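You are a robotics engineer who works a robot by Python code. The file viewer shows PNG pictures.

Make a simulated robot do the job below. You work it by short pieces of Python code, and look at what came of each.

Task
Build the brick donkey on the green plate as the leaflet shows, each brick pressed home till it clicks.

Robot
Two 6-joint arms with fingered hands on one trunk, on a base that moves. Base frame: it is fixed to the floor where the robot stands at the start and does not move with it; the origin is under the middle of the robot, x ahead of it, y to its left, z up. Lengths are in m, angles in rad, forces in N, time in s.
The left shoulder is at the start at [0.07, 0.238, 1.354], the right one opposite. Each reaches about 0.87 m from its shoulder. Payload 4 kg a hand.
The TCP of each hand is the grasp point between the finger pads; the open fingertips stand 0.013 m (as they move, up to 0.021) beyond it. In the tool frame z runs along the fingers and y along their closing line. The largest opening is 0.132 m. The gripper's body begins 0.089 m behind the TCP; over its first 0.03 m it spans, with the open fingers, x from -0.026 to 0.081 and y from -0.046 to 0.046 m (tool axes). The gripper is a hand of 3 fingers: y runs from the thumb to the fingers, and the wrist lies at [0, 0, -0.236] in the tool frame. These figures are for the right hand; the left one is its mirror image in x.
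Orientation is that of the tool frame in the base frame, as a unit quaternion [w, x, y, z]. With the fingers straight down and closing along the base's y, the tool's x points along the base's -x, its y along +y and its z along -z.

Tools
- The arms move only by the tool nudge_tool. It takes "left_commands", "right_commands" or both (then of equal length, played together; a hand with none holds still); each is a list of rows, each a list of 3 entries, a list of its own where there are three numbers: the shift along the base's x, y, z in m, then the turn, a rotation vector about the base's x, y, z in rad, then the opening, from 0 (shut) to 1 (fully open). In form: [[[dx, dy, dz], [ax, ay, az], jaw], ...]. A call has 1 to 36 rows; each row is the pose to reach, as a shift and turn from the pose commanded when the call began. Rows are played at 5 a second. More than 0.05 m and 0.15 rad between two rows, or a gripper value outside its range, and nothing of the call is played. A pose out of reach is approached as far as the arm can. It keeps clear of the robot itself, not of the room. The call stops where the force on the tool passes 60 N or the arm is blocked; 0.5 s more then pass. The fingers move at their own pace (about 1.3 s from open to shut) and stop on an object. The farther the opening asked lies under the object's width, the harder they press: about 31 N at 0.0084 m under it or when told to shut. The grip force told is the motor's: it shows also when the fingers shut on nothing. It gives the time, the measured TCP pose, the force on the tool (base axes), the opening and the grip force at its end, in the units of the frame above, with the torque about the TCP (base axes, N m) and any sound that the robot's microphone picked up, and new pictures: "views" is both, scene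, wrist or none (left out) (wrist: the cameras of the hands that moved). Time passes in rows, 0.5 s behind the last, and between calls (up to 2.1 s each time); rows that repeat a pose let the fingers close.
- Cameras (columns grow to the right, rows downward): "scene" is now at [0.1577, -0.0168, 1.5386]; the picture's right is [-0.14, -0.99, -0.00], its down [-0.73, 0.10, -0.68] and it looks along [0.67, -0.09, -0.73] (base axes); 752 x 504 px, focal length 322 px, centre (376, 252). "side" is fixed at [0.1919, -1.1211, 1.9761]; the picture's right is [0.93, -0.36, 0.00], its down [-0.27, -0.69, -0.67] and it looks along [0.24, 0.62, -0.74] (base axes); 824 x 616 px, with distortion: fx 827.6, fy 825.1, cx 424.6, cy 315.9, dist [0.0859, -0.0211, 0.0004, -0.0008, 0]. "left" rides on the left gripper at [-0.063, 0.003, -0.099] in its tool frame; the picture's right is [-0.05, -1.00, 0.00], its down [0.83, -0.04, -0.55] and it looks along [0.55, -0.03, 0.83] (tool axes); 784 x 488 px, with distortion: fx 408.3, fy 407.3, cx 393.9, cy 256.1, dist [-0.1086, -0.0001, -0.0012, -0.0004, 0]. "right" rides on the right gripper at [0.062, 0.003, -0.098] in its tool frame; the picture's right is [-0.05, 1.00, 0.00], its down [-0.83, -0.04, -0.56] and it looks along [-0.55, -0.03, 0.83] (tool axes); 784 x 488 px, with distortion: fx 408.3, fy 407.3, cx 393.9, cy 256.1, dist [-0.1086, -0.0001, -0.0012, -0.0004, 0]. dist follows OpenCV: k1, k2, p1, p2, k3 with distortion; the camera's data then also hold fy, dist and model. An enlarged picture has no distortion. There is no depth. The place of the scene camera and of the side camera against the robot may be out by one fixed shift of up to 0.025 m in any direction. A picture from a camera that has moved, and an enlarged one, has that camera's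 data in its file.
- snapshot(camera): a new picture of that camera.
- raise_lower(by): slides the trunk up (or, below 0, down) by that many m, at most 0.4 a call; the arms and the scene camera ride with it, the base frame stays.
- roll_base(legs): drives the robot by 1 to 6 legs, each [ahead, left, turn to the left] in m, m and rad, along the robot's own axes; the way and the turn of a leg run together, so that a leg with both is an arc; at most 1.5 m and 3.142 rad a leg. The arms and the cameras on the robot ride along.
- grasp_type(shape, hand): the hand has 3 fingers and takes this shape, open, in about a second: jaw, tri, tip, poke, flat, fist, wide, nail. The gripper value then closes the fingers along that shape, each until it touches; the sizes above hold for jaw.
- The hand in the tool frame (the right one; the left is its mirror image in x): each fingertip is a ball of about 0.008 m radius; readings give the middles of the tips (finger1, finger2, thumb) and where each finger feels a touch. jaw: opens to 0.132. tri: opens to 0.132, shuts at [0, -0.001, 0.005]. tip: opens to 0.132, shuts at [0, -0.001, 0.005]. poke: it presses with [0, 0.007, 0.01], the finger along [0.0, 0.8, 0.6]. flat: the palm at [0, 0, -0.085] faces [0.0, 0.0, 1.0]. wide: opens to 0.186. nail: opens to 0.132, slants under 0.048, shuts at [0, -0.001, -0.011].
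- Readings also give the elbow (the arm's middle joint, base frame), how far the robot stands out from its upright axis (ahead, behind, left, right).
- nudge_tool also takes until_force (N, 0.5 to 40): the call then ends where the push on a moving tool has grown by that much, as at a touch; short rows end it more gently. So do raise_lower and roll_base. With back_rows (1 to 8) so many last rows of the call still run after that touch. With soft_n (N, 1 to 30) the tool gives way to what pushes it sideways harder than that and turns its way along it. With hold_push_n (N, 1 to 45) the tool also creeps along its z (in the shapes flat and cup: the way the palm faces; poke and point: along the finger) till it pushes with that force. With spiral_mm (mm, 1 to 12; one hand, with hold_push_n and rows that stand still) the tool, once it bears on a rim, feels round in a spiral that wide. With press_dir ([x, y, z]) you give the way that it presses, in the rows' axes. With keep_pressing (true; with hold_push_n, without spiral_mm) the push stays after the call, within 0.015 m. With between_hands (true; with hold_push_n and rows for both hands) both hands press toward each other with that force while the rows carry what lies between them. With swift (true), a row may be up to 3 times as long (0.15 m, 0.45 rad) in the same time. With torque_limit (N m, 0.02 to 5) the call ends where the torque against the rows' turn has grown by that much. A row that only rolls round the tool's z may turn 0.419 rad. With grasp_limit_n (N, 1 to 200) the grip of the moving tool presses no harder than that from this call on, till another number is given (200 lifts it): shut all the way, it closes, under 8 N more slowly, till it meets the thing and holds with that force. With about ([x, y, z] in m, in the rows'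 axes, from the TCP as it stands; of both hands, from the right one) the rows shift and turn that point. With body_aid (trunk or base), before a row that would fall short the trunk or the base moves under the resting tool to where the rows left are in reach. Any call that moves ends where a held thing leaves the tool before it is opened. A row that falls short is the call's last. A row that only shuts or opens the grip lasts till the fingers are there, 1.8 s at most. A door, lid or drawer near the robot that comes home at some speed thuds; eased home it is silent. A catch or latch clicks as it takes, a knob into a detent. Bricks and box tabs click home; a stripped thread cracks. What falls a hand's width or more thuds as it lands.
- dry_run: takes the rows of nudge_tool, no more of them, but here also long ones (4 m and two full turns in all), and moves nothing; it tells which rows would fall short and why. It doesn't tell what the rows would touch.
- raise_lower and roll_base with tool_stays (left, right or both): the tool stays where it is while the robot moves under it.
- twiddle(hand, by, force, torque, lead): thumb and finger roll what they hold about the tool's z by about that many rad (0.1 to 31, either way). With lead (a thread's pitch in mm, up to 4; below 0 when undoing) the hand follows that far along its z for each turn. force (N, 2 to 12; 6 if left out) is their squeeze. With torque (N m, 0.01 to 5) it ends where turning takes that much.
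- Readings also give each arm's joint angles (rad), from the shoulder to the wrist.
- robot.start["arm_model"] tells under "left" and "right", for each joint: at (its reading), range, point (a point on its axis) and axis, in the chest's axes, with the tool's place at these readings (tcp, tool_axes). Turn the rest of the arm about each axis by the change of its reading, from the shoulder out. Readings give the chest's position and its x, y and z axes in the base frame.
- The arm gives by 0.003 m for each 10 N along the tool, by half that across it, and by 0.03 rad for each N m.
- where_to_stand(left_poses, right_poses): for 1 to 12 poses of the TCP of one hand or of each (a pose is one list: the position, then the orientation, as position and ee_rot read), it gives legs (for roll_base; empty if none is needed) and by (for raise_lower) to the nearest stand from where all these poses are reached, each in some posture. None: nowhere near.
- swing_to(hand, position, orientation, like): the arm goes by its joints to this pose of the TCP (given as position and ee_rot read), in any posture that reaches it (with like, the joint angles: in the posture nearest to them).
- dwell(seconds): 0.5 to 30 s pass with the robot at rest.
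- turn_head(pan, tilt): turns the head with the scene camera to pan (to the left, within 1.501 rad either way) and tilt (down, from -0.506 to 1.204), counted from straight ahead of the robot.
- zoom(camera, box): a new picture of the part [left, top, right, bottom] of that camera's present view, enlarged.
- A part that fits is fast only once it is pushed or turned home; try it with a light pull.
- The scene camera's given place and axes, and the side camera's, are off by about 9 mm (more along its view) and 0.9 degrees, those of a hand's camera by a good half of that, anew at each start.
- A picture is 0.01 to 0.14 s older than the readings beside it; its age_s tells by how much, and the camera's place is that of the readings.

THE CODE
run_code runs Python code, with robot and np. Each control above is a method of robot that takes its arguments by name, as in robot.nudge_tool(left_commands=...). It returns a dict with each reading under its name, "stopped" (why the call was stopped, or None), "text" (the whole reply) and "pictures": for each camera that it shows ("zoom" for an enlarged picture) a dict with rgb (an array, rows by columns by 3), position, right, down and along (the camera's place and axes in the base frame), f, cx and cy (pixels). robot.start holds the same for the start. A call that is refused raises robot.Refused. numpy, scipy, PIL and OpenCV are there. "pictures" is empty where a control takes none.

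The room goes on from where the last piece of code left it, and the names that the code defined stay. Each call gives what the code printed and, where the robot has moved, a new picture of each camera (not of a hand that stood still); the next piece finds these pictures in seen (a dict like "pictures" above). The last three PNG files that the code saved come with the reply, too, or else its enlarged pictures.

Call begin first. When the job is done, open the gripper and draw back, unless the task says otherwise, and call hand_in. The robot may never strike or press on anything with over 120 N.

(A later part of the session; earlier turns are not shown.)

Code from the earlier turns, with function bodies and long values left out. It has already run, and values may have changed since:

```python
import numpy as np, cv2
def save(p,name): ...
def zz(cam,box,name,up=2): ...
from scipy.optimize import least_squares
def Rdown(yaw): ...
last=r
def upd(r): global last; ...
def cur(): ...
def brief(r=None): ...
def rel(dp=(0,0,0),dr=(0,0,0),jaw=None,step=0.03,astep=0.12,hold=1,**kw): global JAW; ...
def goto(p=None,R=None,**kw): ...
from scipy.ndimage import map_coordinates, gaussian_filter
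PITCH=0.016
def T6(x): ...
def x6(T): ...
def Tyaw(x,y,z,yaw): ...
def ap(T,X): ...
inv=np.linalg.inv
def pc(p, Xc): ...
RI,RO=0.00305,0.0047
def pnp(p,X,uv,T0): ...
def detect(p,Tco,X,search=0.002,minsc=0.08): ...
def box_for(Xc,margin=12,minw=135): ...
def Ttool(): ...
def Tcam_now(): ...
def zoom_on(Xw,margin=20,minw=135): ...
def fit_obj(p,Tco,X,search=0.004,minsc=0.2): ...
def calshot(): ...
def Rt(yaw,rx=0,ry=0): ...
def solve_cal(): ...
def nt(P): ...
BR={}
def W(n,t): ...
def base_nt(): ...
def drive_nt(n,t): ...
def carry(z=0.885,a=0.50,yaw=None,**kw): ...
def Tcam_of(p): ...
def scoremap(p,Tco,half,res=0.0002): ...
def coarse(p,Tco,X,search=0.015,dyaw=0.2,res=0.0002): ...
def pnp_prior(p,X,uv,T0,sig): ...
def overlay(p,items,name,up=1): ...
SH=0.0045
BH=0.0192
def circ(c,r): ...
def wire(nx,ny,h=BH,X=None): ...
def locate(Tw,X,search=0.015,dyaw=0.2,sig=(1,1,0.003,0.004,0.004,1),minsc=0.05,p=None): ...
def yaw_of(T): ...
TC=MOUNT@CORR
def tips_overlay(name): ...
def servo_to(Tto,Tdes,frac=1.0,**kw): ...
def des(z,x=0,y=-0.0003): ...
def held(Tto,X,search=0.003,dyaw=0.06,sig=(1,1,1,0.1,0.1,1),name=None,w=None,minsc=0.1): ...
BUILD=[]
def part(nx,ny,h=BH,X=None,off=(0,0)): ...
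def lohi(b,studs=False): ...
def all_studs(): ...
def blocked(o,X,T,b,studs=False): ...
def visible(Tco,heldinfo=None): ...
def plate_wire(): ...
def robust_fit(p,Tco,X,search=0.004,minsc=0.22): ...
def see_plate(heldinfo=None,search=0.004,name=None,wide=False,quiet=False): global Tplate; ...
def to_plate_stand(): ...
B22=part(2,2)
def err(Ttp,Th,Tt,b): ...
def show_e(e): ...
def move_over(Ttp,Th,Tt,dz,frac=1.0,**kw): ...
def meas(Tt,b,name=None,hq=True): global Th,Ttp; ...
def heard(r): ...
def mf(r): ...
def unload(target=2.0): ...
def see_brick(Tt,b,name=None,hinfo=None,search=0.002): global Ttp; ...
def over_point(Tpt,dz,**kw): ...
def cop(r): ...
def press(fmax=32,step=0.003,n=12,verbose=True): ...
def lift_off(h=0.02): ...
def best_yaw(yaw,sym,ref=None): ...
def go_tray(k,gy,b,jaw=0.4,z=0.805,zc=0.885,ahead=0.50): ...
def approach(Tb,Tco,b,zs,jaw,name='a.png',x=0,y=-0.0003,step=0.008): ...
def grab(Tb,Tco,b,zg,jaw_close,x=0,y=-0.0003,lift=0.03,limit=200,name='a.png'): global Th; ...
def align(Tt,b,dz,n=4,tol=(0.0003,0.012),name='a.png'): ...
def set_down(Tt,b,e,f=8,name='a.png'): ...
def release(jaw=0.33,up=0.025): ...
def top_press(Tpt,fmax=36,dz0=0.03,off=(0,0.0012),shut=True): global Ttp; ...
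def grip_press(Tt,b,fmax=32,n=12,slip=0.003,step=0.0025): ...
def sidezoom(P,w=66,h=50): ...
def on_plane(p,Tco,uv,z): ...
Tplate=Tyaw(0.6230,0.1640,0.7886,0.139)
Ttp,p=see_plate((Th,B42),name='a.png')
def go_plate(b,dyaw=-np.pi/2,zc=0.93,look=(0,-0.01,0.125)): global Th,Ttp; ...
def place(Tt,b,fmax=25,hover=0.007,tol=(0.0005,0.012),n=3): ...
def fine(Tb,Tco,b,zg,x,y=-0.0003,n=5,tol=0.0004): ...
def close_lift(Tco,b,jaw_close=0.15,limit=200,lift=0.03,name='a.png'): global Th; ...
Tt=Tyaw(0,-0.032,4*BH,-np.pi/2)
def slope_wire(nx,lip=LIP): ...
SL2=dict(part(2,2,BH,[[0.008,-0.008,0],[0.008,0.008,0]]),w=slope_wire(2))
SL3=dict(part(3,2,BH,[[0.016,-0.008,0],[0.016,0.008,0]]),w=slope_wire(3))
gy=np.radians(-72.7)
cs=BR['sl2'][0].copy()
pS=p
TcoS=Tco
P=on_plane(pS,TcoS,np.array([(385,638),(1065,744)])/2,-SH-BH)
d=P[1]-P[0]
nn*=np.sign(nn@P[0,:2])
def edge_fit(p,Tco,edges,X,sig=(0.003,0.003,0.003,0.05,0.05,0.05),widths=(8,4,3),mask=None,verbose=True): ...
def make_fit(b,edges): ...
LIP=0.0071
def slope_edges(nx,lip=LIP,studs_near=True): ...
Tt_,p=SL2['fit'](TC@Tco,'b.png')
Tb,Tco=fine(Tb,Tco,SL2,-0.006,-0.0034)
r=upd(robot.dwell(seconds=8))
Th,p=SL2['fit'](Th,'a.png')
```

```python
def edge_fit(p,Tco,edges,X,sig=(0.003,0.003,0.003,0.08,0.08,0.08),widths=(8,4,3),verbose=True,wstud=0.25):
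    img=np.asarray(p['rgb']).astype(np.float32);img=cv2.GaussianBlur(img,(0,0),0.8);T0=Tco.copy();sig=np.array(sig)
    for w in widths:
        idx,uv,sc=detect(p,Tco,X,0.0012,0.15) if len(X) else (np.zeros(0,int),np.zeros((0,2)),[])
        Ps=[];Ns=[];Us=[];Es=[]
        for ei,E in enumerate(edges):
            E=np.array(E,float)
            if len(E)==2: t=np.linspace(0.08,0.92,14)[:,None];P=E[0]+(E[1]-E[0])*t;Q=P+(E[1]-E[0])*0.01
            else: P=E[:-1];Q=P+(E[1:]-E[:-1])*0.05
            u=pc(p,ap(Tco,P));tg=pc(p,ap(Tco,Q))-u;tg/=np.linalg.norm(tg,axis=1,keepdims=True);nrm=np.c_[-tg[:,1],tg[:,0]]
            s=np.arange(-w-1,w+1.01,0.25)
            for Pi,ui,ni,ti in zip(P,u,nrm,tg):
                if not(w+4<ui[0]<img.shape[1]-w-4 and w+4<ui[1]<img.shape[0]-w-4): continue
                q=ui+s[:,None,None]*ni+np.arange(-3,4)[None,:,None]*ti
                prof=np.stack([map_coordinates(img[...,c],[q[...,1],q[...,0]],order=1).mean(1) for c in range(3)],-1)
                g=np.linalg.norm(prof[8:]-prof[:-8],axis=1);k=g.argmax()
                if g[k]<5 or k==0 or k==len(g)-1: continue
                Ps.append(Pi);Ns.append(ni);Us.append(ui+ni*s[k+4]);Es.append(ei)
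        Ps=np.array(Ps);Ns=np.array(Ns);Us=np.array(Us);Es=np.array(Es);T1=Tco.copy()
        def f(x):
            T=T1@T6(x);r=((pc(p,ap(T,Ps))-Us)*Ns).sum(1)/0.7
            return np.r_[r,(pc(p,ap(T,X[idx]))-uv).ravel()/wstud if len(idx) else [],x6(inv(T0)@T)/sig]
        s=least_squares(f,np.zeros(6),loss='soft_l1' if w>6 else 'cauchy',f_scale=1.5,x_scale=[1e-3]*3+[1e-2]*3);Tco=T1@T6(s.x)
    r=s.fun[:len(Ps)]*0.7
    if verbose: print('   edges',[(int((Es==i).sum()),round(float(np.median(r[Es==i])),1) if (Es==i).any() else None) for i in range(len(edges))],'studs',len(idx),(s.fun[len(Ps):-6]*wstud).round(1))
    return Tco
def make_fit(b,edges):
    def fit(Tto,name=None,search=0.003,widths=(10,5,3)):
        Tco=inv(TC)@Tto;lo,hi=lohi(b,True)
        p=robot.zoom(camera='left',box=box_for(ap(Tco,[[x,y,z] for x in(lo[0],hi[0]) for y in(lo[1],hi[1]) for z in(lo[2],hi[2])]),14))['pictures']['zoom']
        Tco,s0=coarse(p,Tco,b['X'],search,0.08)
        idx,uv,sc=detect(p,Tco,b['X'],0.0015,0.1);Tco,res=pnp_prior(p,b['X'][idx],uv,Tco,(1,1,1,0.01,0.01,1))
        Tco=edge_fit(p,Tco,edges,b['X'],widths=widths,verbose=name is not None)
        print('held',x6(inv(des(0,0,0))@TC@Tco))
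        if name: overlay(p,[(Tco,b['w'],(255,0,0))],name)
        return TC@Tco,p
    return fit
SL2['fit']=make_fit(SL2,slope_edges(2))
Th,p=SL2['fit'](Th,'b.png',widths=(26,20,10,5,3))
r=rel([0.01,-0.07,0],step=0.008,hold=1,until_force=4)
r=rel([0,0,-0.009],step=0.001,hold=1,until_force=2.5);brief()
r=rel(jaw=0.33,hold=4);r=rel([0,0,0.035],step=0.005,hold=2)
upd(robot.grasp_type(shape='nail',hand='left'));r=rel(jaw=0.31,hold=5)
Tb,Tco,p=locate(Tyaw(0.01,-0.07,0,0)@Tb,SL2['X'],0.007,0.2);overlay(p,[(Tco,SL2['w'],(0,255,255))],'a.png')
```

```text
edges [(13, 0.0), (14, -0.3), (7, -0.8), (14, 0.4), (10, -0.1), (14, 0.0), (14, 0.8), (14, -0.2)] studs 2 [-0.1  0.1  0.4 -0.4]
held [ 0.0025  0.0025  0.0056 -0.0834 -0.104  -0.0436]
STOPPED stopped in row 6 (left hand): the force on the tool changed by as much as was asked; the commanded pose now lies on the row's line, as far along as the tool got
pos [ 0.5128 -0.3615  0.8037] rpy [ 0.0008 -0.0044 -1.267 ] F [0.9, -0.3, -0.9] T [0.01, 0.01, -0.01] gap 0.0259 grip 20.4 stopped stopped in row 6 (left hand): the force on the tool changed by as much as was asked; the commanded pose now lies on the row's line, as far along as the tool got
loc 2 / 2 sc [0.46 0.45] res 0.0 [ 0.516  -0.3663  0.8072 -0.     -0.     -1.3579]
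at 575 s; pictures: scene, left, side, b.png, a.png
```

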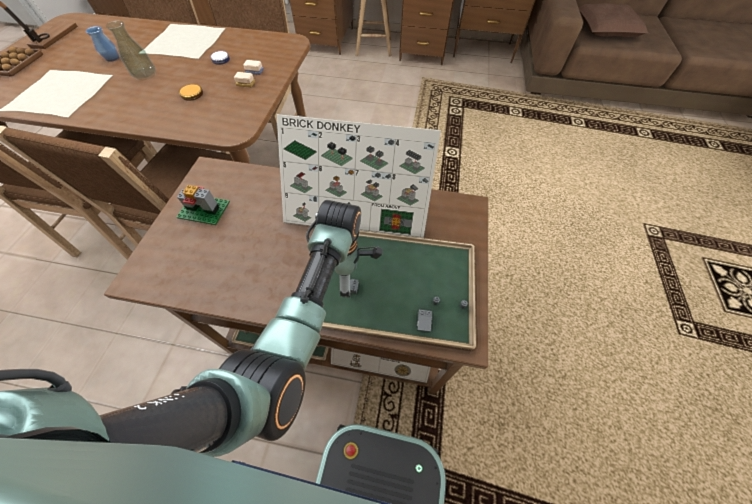

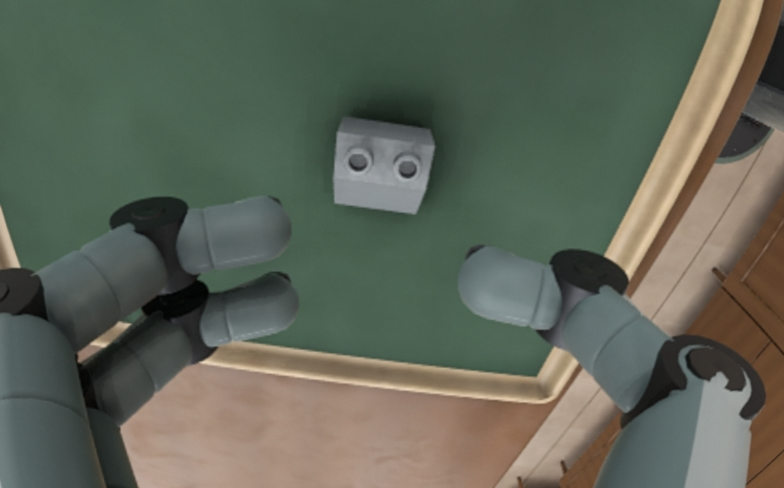

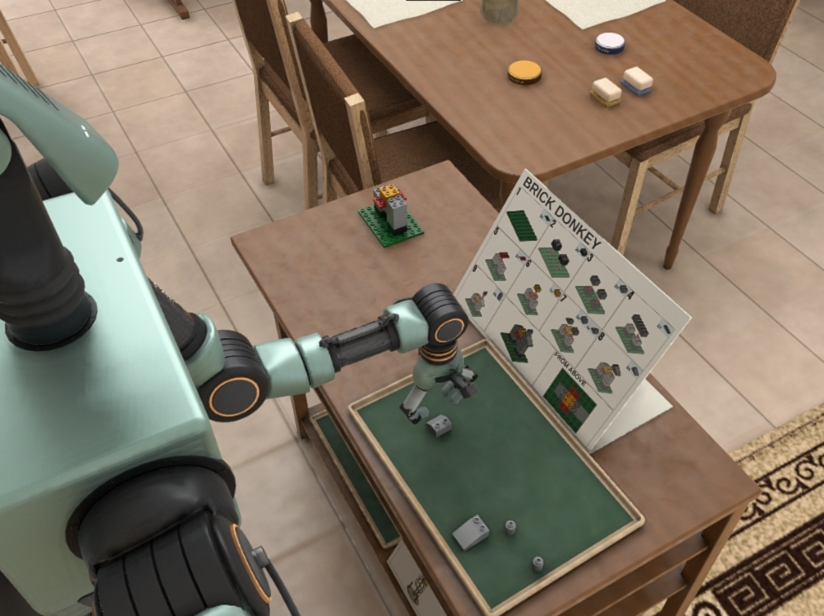

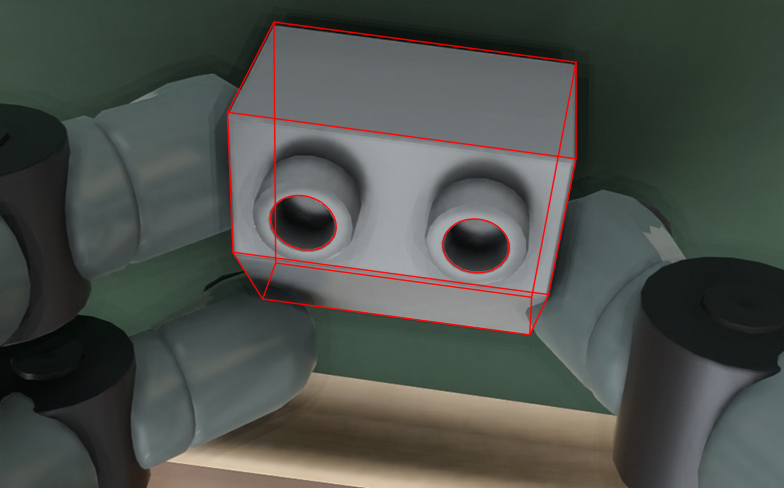

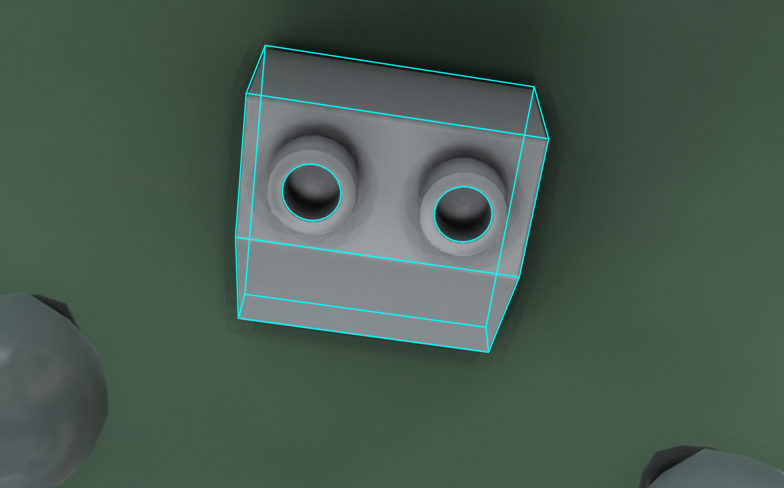

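```python
Tb,Tco=approach(Tb,Tco,SL2,[0.005,-0.012],0.31,x=-0.0028)
r=servo_to(TC@Tco,des(-0.0225,-0.0028),step=0.002,hold=2,until_force=3)
Tb,Tco,p=locate(Tb,SL2['X'],0.003,0.04)
Tb,Tco=fine(Tb,Tco,SL2,-0.0233,-0.0028)
r=rel(jaw=0.14,hold=6,grasp_limit_n=15);heard(r)
Th,p=SL2['fit'](TC@Tco,widths=(16,10,5,3))
r=rel([0,0,0.006],step=0.002,hold=2);heard(r);print(r['left_fingertips'])
Th,p=SL2['fit'](Th,widths=(16,10,5,3))
r=upd(robot.dwell(seconds=8));heard(r)
Th,p=SL2['fit'](Th,'a.png')
```

```text
loc 2 / 2 sc [0.46 0.44] res 0.0 [ 0.5157 -0.3668  0.8068 -0.     -0.     -1.357 ]
   in tool [ 0.0028  0.0001 -0.005   0.005   0.0033 -0.003 ] [-0.31 -0.45 -0.37]
loc 2 / 2 sc [0.47 0.47] res 0.0 [ 0.5162 -0.3667  0.8063 -0.     -0.     -1.3589]
   in tool [ 0.0025 -0.0005  0.0126 -0.0036 -0.0032  0.002 ] [ 0.21 -0.07  0.3 ]
loc 2 / 2 sc [0.47 0.48] res 0.0 [ 0.5154 -0.3664  0.8068 -0.     -0.     -1.3572]
   off [-1.06  0.22  0.37] [ 0.04 -0.15  0.17]
loc 2 / 2 sc [0.47 0.49] res 0.0 [ 0.516  -0.3654  0.8061 -0.     -0.     -1.3577]
   off [-0.07 -0.72  0.18] [ 0.13 -0.14  0.03]
   left_wrist_force: [0.1, 0.5, 0.7] | left_mean force: [0.1, 0.11, 0.26] | left_finger_gap: 0.0268 | left_grip_force: 15.4 | left_touch: [[-0.011, 0.0148, -0.0104], [0.0104, 0.0149, -0.0091], [-0.0004, -0.0162, -0.0124]]
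held [ 0.0027 -0.0004  0.0231 -0.0051 -0.0172 -0.0174]
   left_wrist_force: [-0.1, 0.7, -0.2] | left_mean force: [-0.49, -0.34, -0.04] | left_finger_gap: 0.0267 | left_grip_force: 15.1 | left_touch: [[-0.0113, 0.0145, -0.0111], [0.0102, 0.0161, -0.0093], [-0.0008, -0.0164, -0.0119]]
[[-0.0122, 0.0211, -0.0109], [0.0123, 0.0211, -0.0104], [-0.0002, -0.023, -0.0126]]
held [ 0.0027 -0.0004  0.023  -0.0076 -0.0233 -0.018 ]
   left_wrist_force: [-0.7, -0.3, -0.6] | left_mean force: [0.03, -0.07, -0.05] | left_finger_gap: 0.0267 | left_grip_force: 15.2 | left_touch: [[-0.0108, 0.0154, -0.0114], [0.0091, 0.0159, -0.0092], [-0.0009, -0.0156, -0.0119]]
   edges [(14, 0.3), (14, 0.0), (9, -0.5), (14, 0.2), (10, 0.2), (14, 0.1), (14, 0.2), (14, -0.3)] studs 2 [ 0.1  0.1  0.5 -0.1]
held [ 0.0027 -0.0004  0.023  -0.0076 -0.0233 -0.0179]
at 592 s; pictures: scene, left, side, a.png
```

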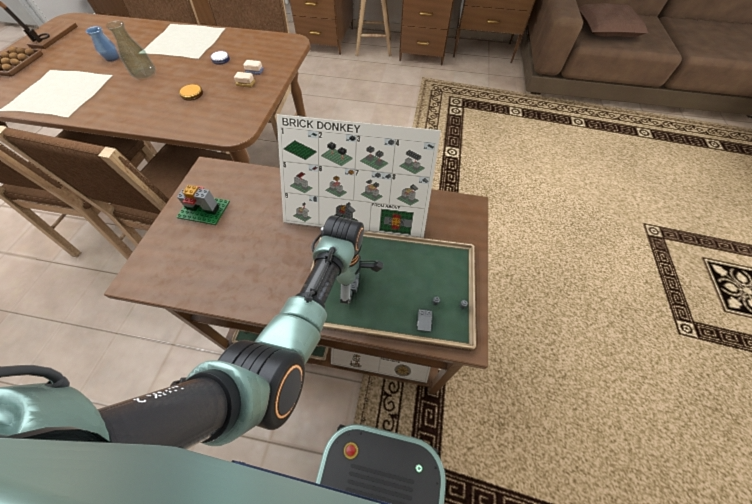

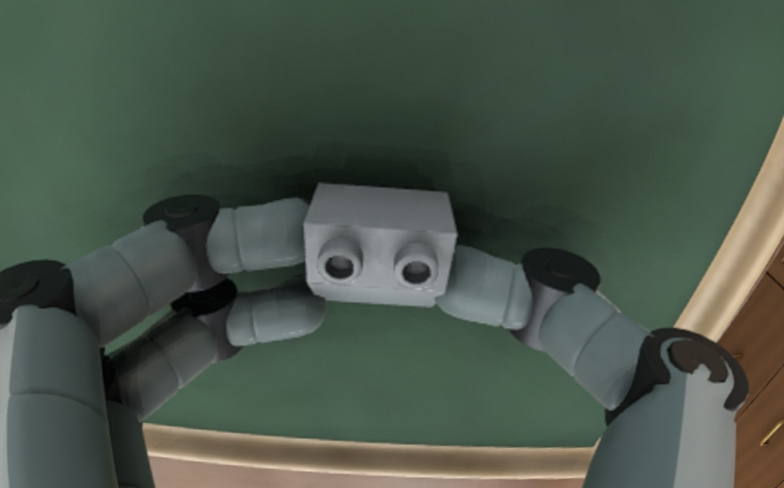

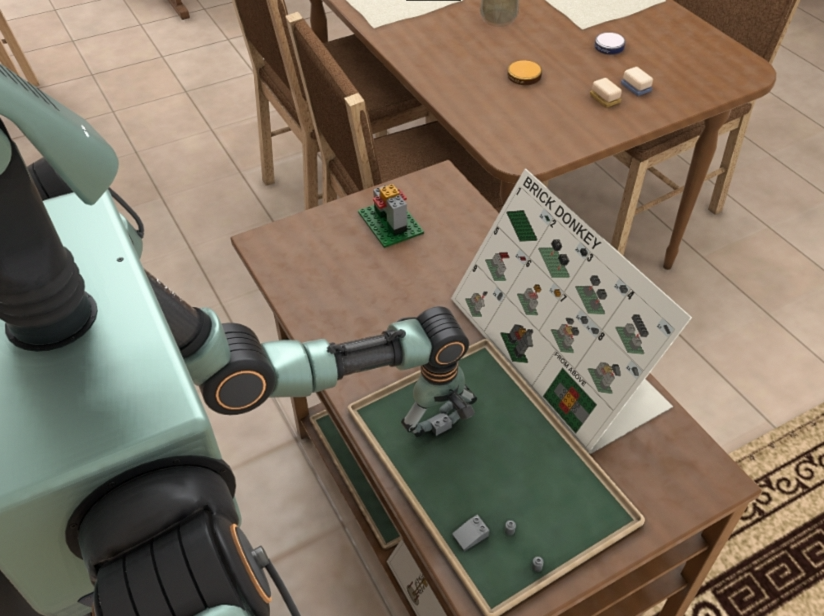

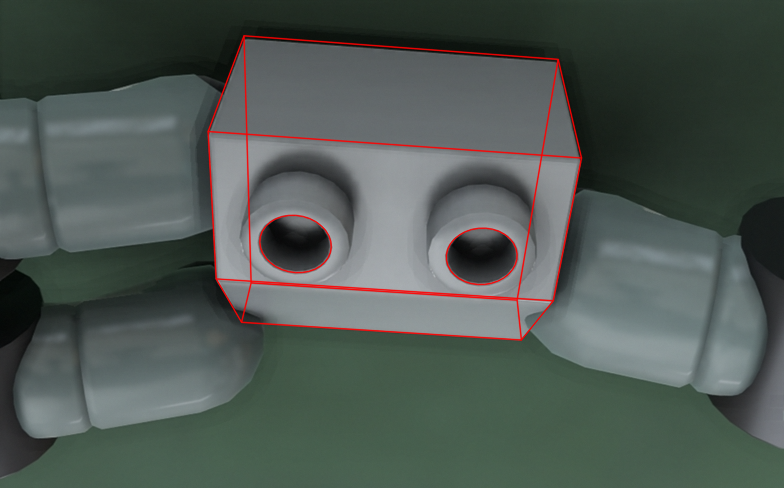

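```python
rel([0,0,0.03],step=0.006)
Tt=Tyaw(0,0.032,4*BH,-np.pi/2)
go_plate(SL2,-np.pi/2,look=(0,0.03,0.115));brief()
show_e(err(Ttp,Th,Tt,SL2))
To=Tt@Tyaw(-0.0035,0,0,0)
move_over(Ttp,Th,To,0.034,step=0.01,hold=2);e=meas(Tt,SL2)
if -0.006<e[0]<-0.0018:
    move_over(Ttp,Th,To,0.008,step=0.003,hold=2,until_force=3);e=meas(Tt,SL2,'a.png')
```

```text
base nt [ 0.0701 -0.1824] odo [0.0888, -0.1734, 0.105] chest [0.0906, -0.1731, 1.3939] [0.9941, 0.1083, -0.0017] None
held [ 0.0025  0.0001  0.0225 -0.0324 -0.035  -0.0185]
plate 13 / 15 res 0.4 [ 0.6181  0.1629  0.79   -0.0036  0.0018  0.1257]
pos [0.6147 0.1951 0.9075] rpy [ 0.0017  0.0041 -1.4491] F [0.1, -0.2, 0.2] T [0.02, -0.01, 0.01] gap 0.0262 grip 14.5 stopped None
  err mm [ 3.89 -0.38 63.17] mrad [-28.4 -29.2 -20.4]
held [ 0.0025  0.0002  0.0225 -0.0333 -0.0365 -0.0189]
  err mm [-2.53 -0.81 32.87] mrad [ 1.7 -2.9 -1.8]
held [ 0.0023 -0.      0.0226 -0.0245 -0.0474 -0.0208]
  err mm [-3.76 -1.32  8.56] mrad [  7.1 -11.5   3.2]
at 604 s; pictures: scene, right, left, side, b.png, a.png
```

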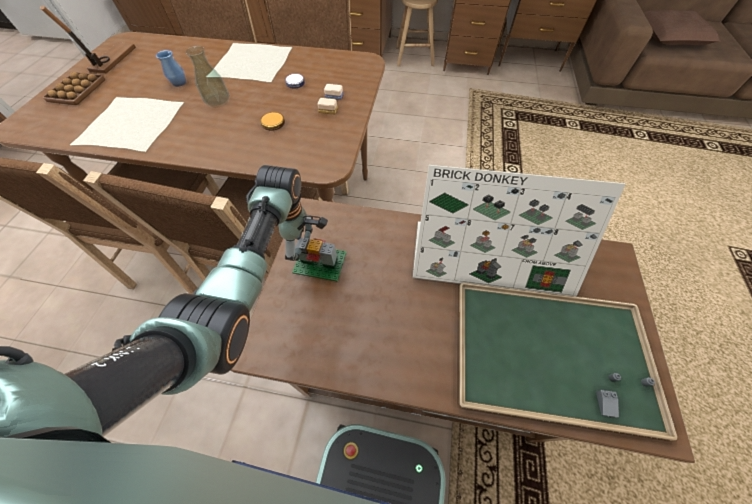

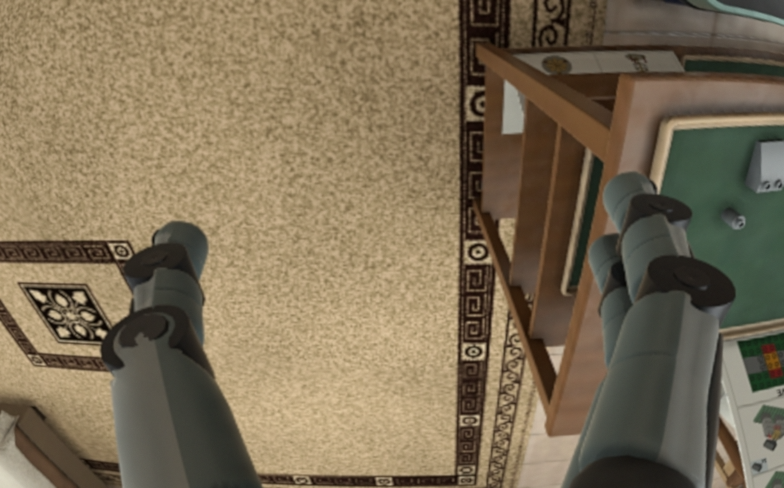

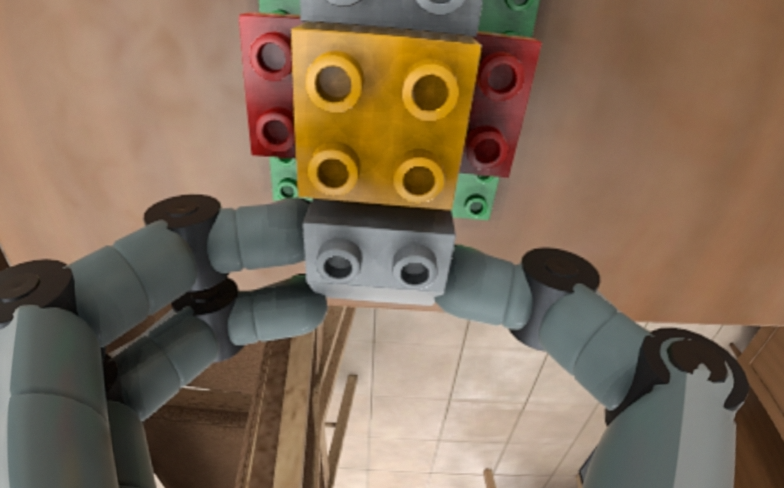

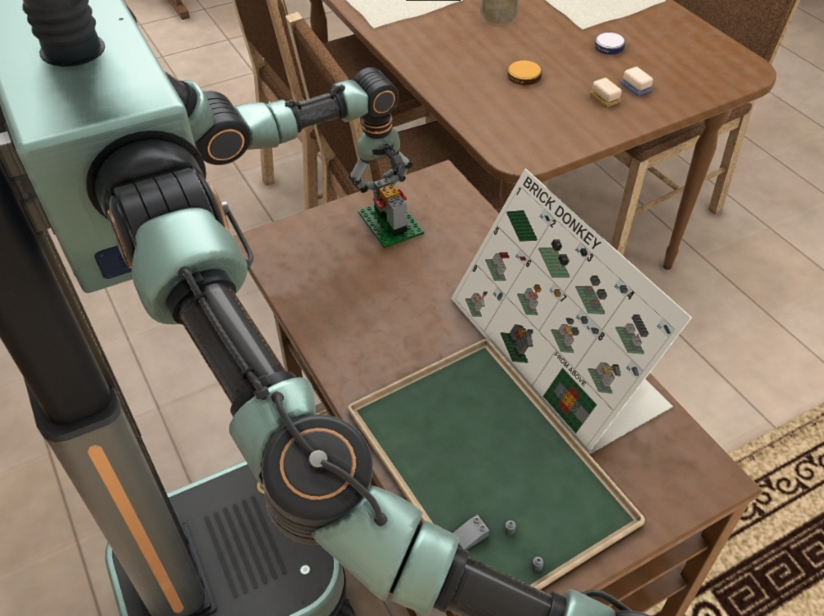

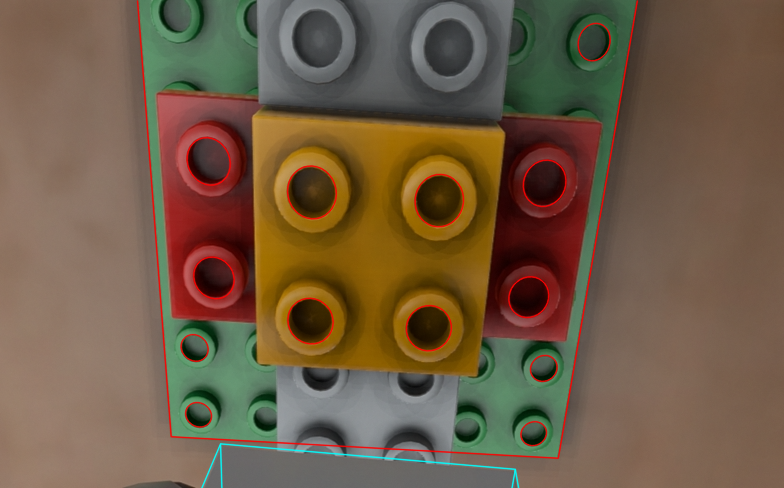

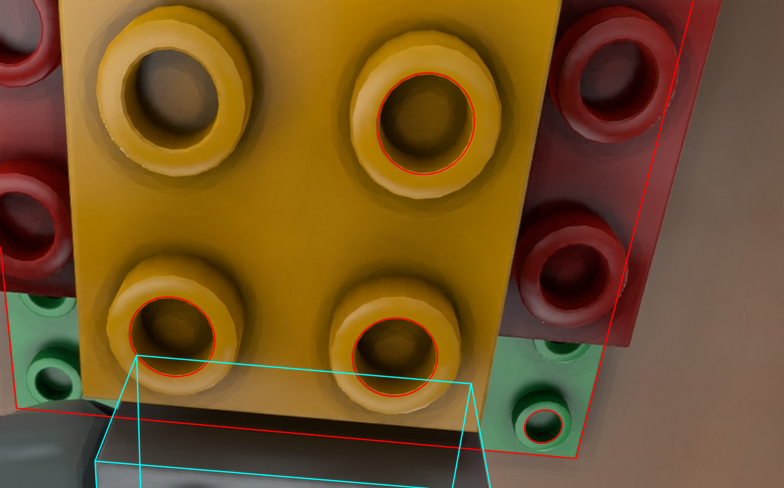

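```python
def blocked(o,X,T,b,studs=False):
    lo,hi=lohi(b,studs);Ti=inv(T);o=ap(Ti,o);out=np.zeros(len(X),bool);q=0.0037
    for d in [(0,0),(q,0),(-q,0),(0,q),(0,-q)]:
        Y=ap(Ti,X+[d[0],d[1],0]);v=Y-o;t1=(lo-o)/v;t2=(hi-o)/v
        a=np.minimum(t1,t2).max(1);c=np.maximum(t1,t2).min(1);out|=(a<c)&(a<0.995)
    return out
def see_plate(heldinfo=None,search=0.004,name=None,quiet=False):
    global Tplate
    Tco=inv(Tcam_now())@Tplate;X=visible(Tco,heldinfo)
    XX=np.vstack([X+[sx*0.009,sy*0.009,0] for sx in(-1,1) for sy in(-1,1)])
    p=robot.zoom(camera='left',box=box_for(ap(Tco,XX),10))['pictures']['zoom']
    Tco,Xu,res=robust_fit(p,Tco,X,search)
    Tnew=Tcam_of(p)@Tco
    if not quiet or len(Xu)<7: print('plate',len(Xu),'/',len(X),'res',res.std().round(2),x6(Tnew))
    Tplate=Tnew
    if name:
        it=[(Tco,plate_wire()[:1]+[circ(c,RI) for c in Xu],(255,0,0))]
        if heldinfo is not None: it.append((inv(TC)@heldinfo[0],heldinfo[1].get('w') or wire(heldinfo[1]['nx'],heldinfo[1]['ny'],heldinfo[1]['h'],heldinfo[1]['X']),(0,255,255)))
        overlay(p,it,name)
    return TC@Tco,p
E=slope_edges(2);a_=0.0159
E2=E[:5]+[[(a_-0.0002,-a_,-SH-0.0002),(a_-0.0002,a_,-SH-0.0002)]]+[[(a_-0.0002,s*(a_-0.0001),-SH-0.005),(a_-0.0002,s*(a_-0.0001),-SH)] for s in(-1,1)]
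SL2['fit']=make_fit(SL2,E2[:5]+E2[6:])
Th,p=SL2['fit'](Th,'b.png')
Ttp,p=see_plate((Th,SL2),name='a.png');show_e(err(Ttp,Th,Tt,SL2))
```

```text
edges [(14, 0.3), (14, 0.0), (9, -0.4), (14, 0.4), (10, 0.2), (14, 0.0), (14, -0.2)] studs 2 [-0.1 -0.1  0.4 -0.1]
held [ 0.0024 -0.      0.0226 -0.0246 -0.0481 -0.021 ]
plate 9 / 9 res 0.54 [ 0.6189  0.1622  0.7895 -0.0102  0.0001  0.1233]
  err mm [-3.86 -1.31  8.54] mrad [ 6.4 -8.6  2.3]
at 604 s; pictures: b.png, a.png
```

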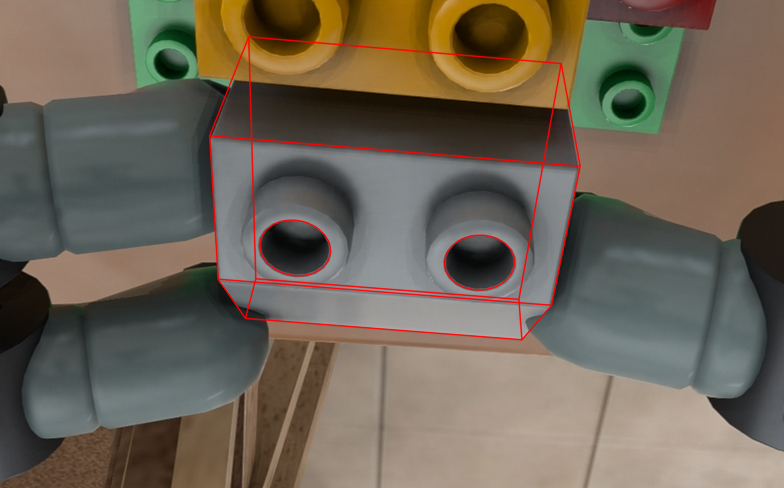

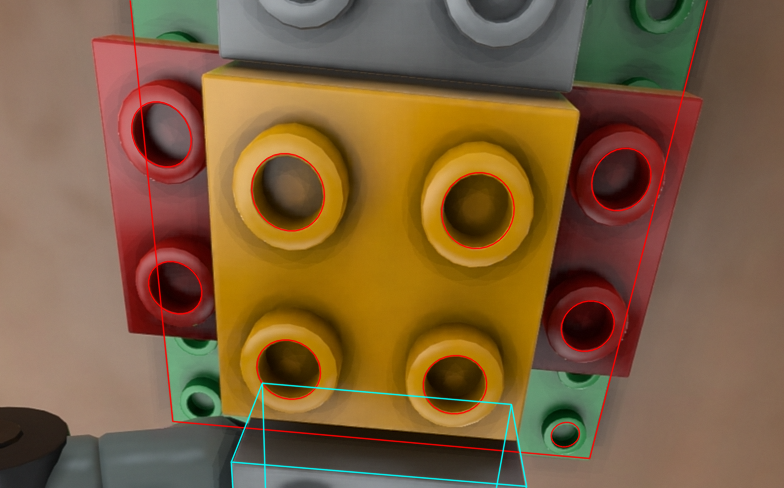

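```python
move_over(Ttp,Th,Tt@Tyaw(-0.0006,0,0,0),0.0072,step=0.001,hold=2)
e=align(Tt@Tyaw(-0.0002,0,0,0),SL2,0.007,n=3,tol=(0.0005,0.014));print(x6(Tplate))
if np.abs(e[:2]).max()<0.0009:
    e=set_down(Tt,SL2,e,f=4)
heard(last)
```

```text
held [ 0.0024 -0.      0.0226 -0.0242 -0.048  -0.021 ]
  err mm [-2.05  0.32  8.27] mrad [ 4.4 -1.8  1.5]
held [ 0.0023 -0.      0.0226 -0.0236 -0.0483 -0.022 ]
  err mm [-0.06 -0.1   5.84] mrad [-3.6  6.7 -4.7]
[ 0.6187  0.1619  0.7891 -0.0149  0.0017  0.1241]
  F [0.22 0.62 0.86] [-22.9   1.9]
held [ 0.0023 -0.      0.0227 -0.0249 -0.0517 -0.02  ]
  err mm [-0.12  0.86  4.1 ] mrad [-3.5  3.4 -1.4]
  F [-0.09  0.55  3.66] [-7.9 -7.4] False
held [ 0.0024  0.0001  0.0229 -0.0281 -0.0458 -0.0193]
  err mm [-0.17  0.86  3.97] mrad [-6.3  9.8 -1. ]
  F [-1.38  0.46  7.92] [-4.  -5.8] False
held [ 0.0025 -0.0001  0.0234 -0.0293 -0.0433 -0.0185]
  err mm [-0.13  0.85  3.98] mrad [-5.8 11.2 -0.7]
   left_wrist_force: [-1.3, 0.7, 8.2] | left_mean force: [-1.38, 0.46, 7.92] | left_finger_gap: 0.0266 | left_grip_force: 15.0 | left_touch: [[-0.0109, 0.0153, -0.011], [0.01, 0.0143, -0.0082], [-0.0018, -0.0166, -0.0101]]
at 610 s; pictures: scene, left, side, a.png
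```

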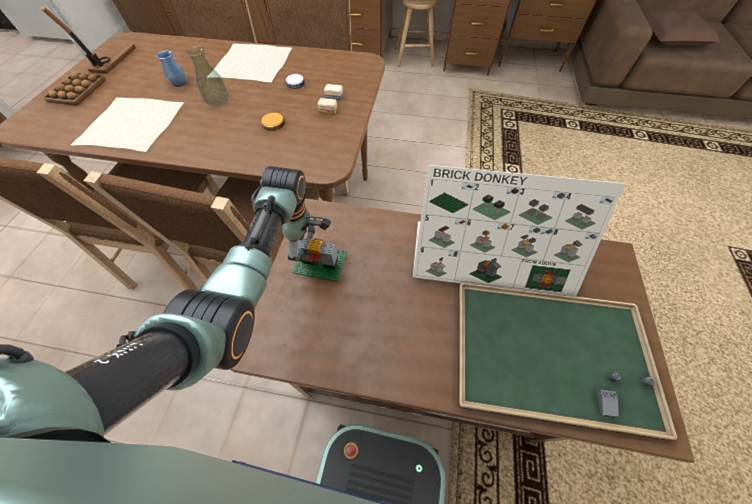

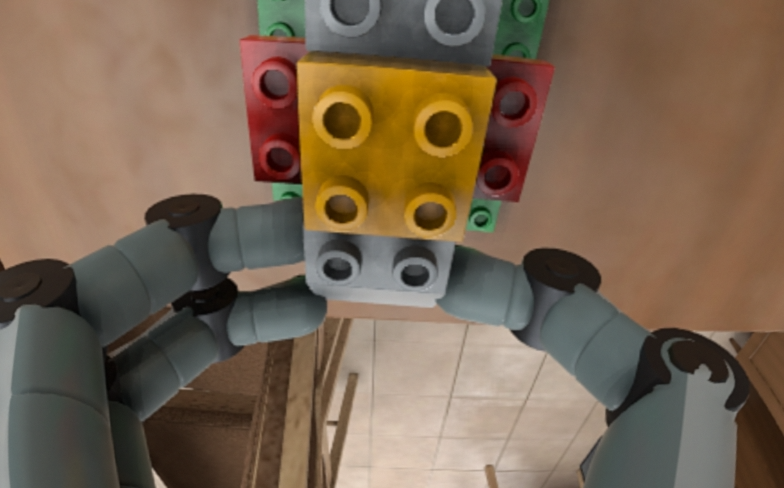

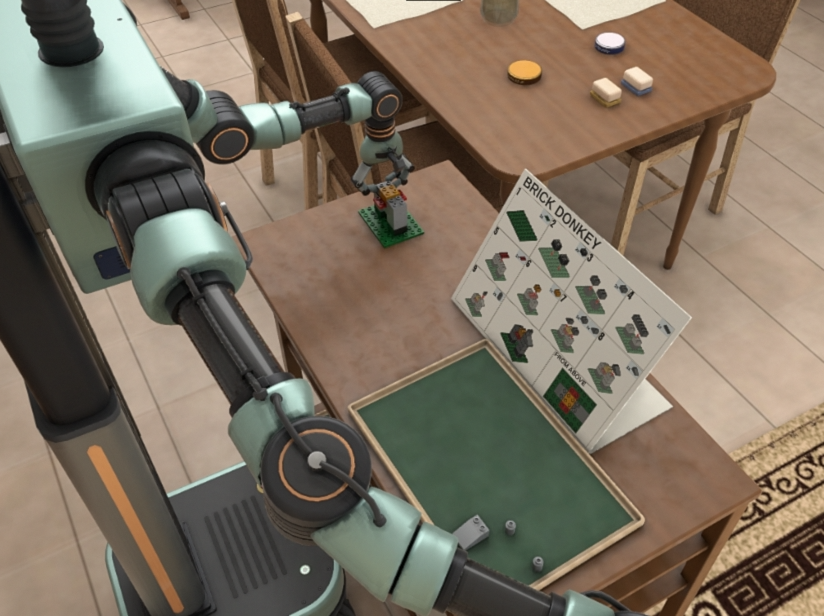

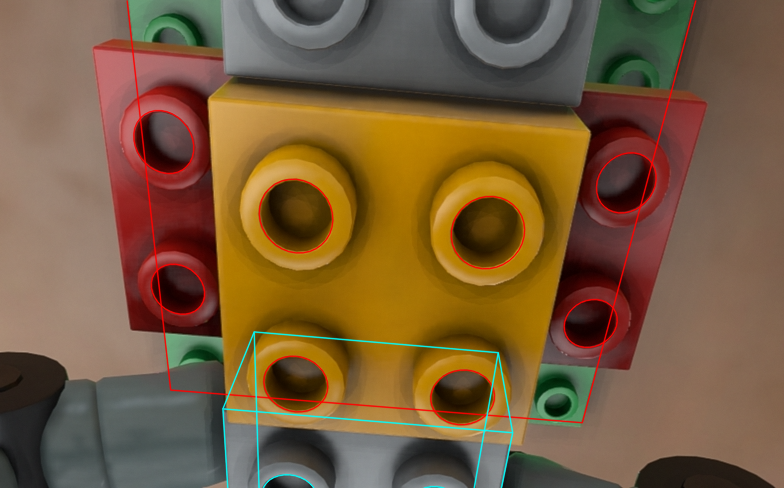

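```python
rel([0,0,0.0025],step=0.001,hold=2);print(mf(last));e=meas(Tt,SL2)
for i in range(6):
    if abs(e[1])<0.0003 and e[2]<0.0037: break
    Rw=(Tplate@Tt)[:3,:3]
    r=rel(Rw@[0,-np.clip(e[1]*0.7,-0.0006,0.0006),0],hold=2);print('  F',mf(r));e=meas(Tt,SL2,'a.png')
print(x6(Tplate))
```

```text
[-0.54  0.87  3.77]
held [ 0.0024 -0.0001  0.0231 -0.028  -0.0428 -0.0191]
  err mm [-0.16  0.87  3.96] mrad [-5.7 11.5 -0.9]
  F [0.85 1.19 3.32]
held [ 0.0024 -0.0001  0.0231 -0.0286 -0.0429 -0.0182]
  err mm [-0.16  0.86  3.97] mrad [-5.8 11.5 -0.6]
  F [0.   0.17 1.37]
held [ 0.0025 -0.0003  0.0225 -0.0238 -0.0381 -0.0199]
  err mm [-0.65  0.    3.21] mrad [-3.  16.6 -2.5]
[ 0.6183  0.1606  0.7893 -0.0138  0.0022  0.1231]
at 612 s; pictures: scene, side, a.png
```

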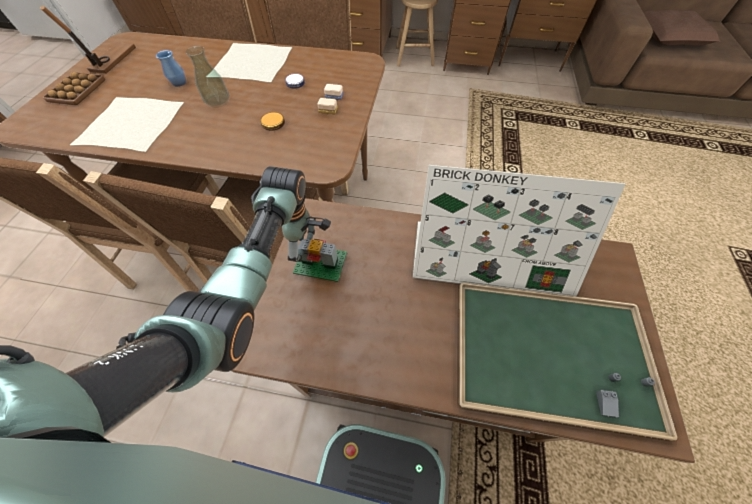

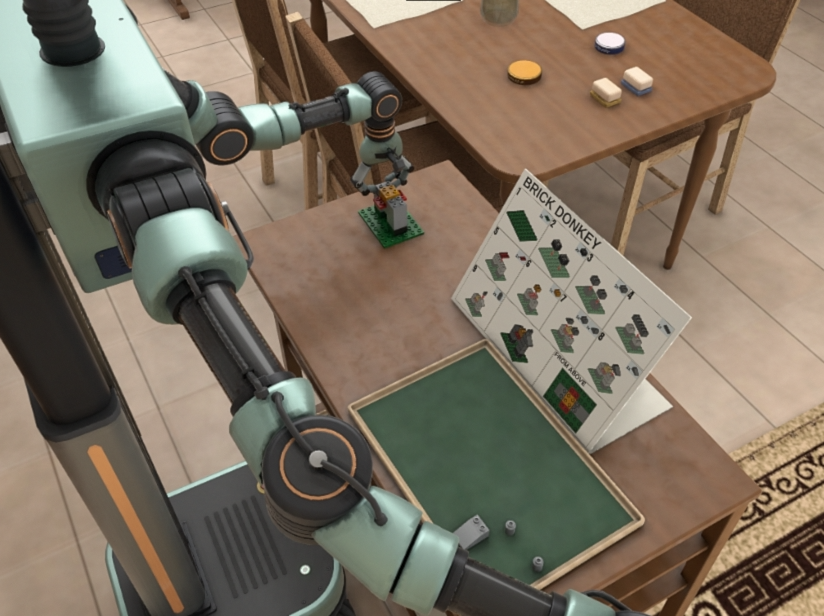

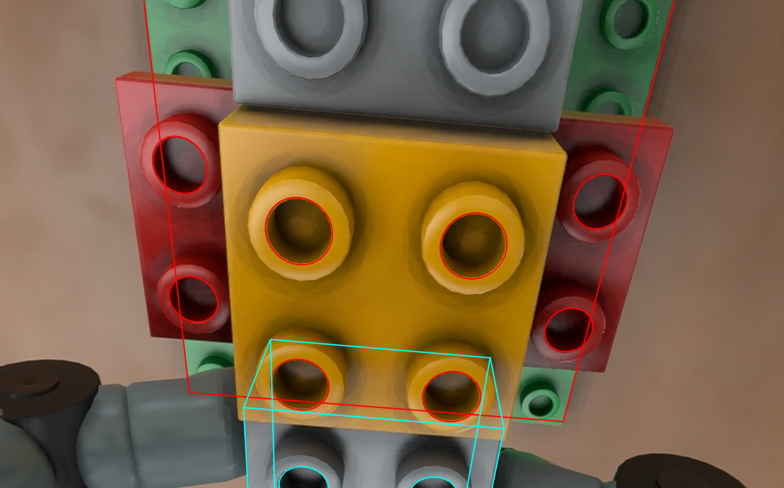

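```python
print(grip_press(Tt,SL2,fmax=20,n=9,slip=0.0025,step=0.002));heard(last)
```

```text
F [ 0.05 -0.29  4.98] [-6.2 -1.3] gap 0.026 
held [ 0.0023 -0.0004  0.023  -0.018  -0.0542 -0.0191]
  err mm [-0.65  0.04  2.96] mrad [ 4.9  0.3 -2.4]
  F [-0.95  0.88  7.59] [-1.  -5.5] gap 0.0267 
held [ 0.0021 -0.0005  0.0233 -0.0164 -0.062  -0.0184]
  err mm [-0.63  0.04  2.69] mrad [ 7.9 -6.5 -1.9]
  F [-0.26  0.25  8.  ] [ 2.9 -7.9] gap 0.027 
held [ 0.0018 -0.0005  0.0234 -0.0139 -0.0749 -0.0195]
  err mm [-0.61  0.02  1.22] mrad [ 11.3 -20.   -3. ]
  F [-1.14  0.47  9.67] [ 3.6 -5.8] gap 0.0269 
held [ 0.0019 -0.0004  0.0238 -0.0193 -0.0741 -0.0198]
  err mm [-0.67  0.08  0.26] mrad [  5.7 -19.4  -3. ]
  F [-0.02  0.02 12.75] [-1.5 -0. ] gap 0.0275 CLICK
held [ 0.0025 -0.0004  0.0243 -0.0212 -0.0474 -0.0173]
  err mm [-0.6   0.07 -0.09] mrad [ 5.5  8.3 -1.2]
(True, array([-0.0006,  0.0001, -0.0001,  0.0055,  0.0083, -0.0012]))
   left_wrist_force: [-0.9, -0.7, 12.2] | left_mean force: [-0.02, 0.02, 12.75] | left_finger_gap: 0.0275 | left_grip_force: 14.4 | left_touch: [[-0.0109, 0.0149, -0.0119], [0.0111, 0.0148, -0.008], [-0.0021, -0.0177, -0.011]] | heard: click
at 618 s; pictures: scene, left, side, a.png
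```

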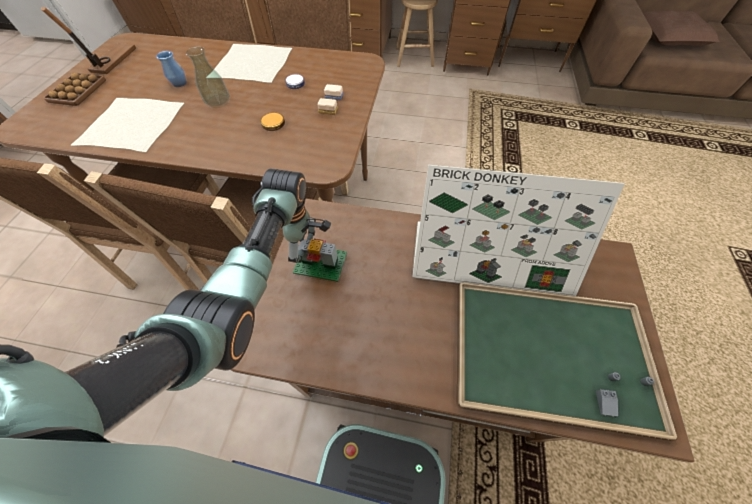

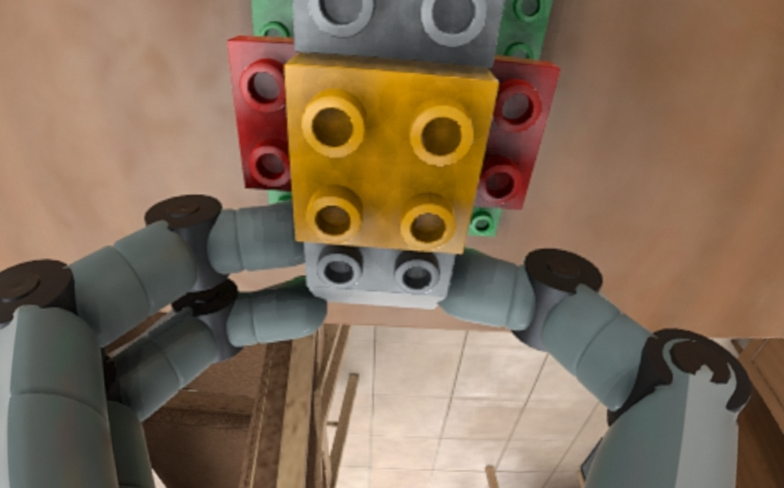

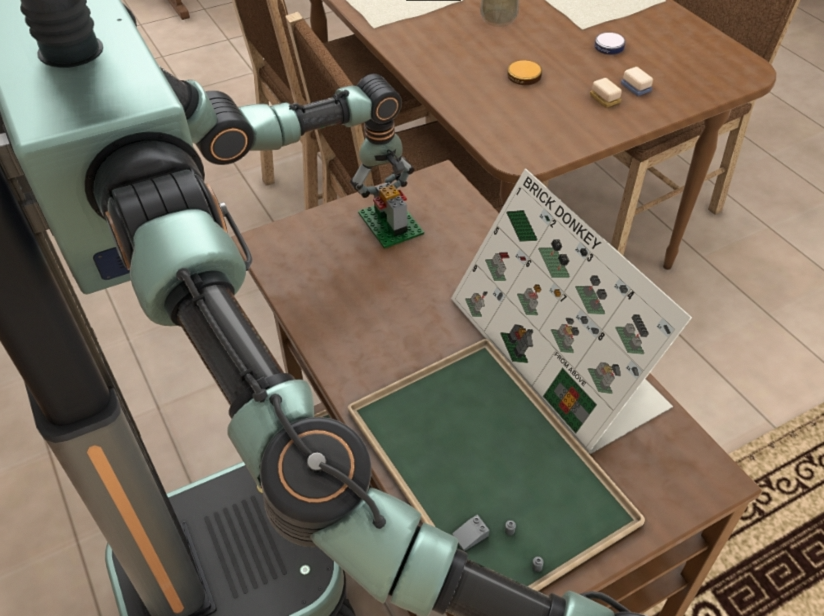

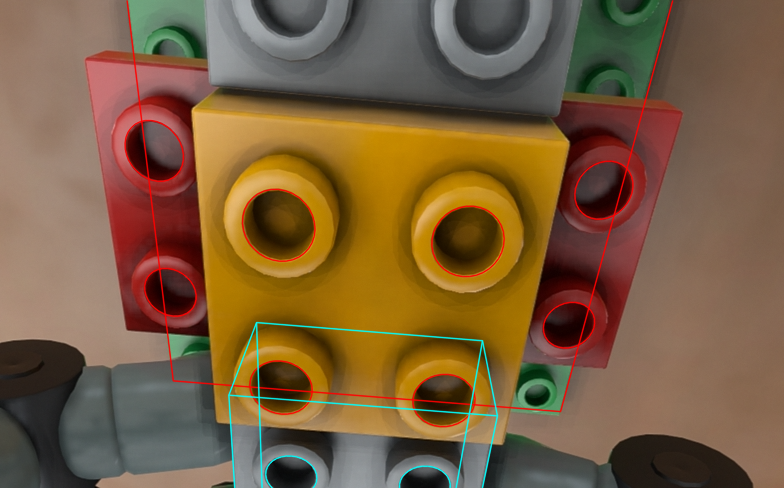

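```python
unload(0.0);r=rel(jaw=0.27,hold=4);heard(r);r=rel([0,0.002,0.004],step=0.002,hold=1);r=rel([0,0,0.06],step=0.006,hold=1)
TtSL2=Tt;BUILD.append(dict(SL2,T=Tt,name='tail'))
upd(robot.grasp_type(shape='jaw',hand='left'));JAW=1.0;rel(jaw=0.7,hold=3,grasp_limit_n=200)
goto(Tplate[:3,3]+np.r_[W(-0.035,0),0.125],Rdown(yaw_of(Tplate)-np.pi),hold=2);brief()
Tplate=Tyaw(*Tplate[:3,3],yaw_of(Tplate))
Ttp,p=see_plate(None,name='a.png')
def audit(p,Ttp):
    Tco=inv(TC)@Ttp
    X0=visible(Tco);Xg=X0[np.abs(X0[:,2])<1e-4]
    for b in BUILD:
        Xb=ap(b['T'],b['X']);k=[i for i,x in enumerate(Xb) if np.linalg.norm(X0-x,axis=1).min()<1e-5]
        if not k: continue
        idx,uv,sc=detect(p,Tco,Xb[k],0.002,0.2)
        if len(idx)==0: continue
        out=[]
        for x,u in zip(Xb[k][idx],uv):
            s=least_squares(lambda z:pc(p,ap(Tco,x+[0,0,z[0]]))-u,[0.]);out.append(round(s.x[0]*1000,2))
        print(b['name'],'stud height error mm',out)
audit(p,Ttp)
save(robot.zoom(camera='left',box=[220,90,540,340])['pictures']['zoom'],'b.png')
```

```text
unloaded [ 0.26 -0.42  0.43]
   left_wrist_force: [0.3, -0.5, -0.6] | left_mean force: [0.11, -0.14, 0.4] | left_finger_gap: 0.0354 | left_grip_force: 0.0
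pos [0.5846 0.1575 0.9153] rpy [-0.0022 -0.0039 -3.0235] F [-0.8, 0.3, -0.8] T [-0.02, 0.0, 0.01] gap 0.091 grip 0.1 stopped None
plate 28 / 28 res 0.28 [0.6153 0.163  0.7892 0.0001 0.0033 0.1187]
red stud height error mm [np.float64(-0.12), np.float64(-0.16)]
yellow stud height error mm [np.float64(0.12), np.float64(0.22), np.float64(0.11), np.float64(0.22)]
neck stud height error mm [np.float64(-0.05), np.float64(-0.04), np.float64(-0.03), np.float64(-0.04)]
tail stud height error mm [np.float64(0.06), np.float64(0.09)]
at 631 s; pictures: scene, left, side, a.png, b.png
```

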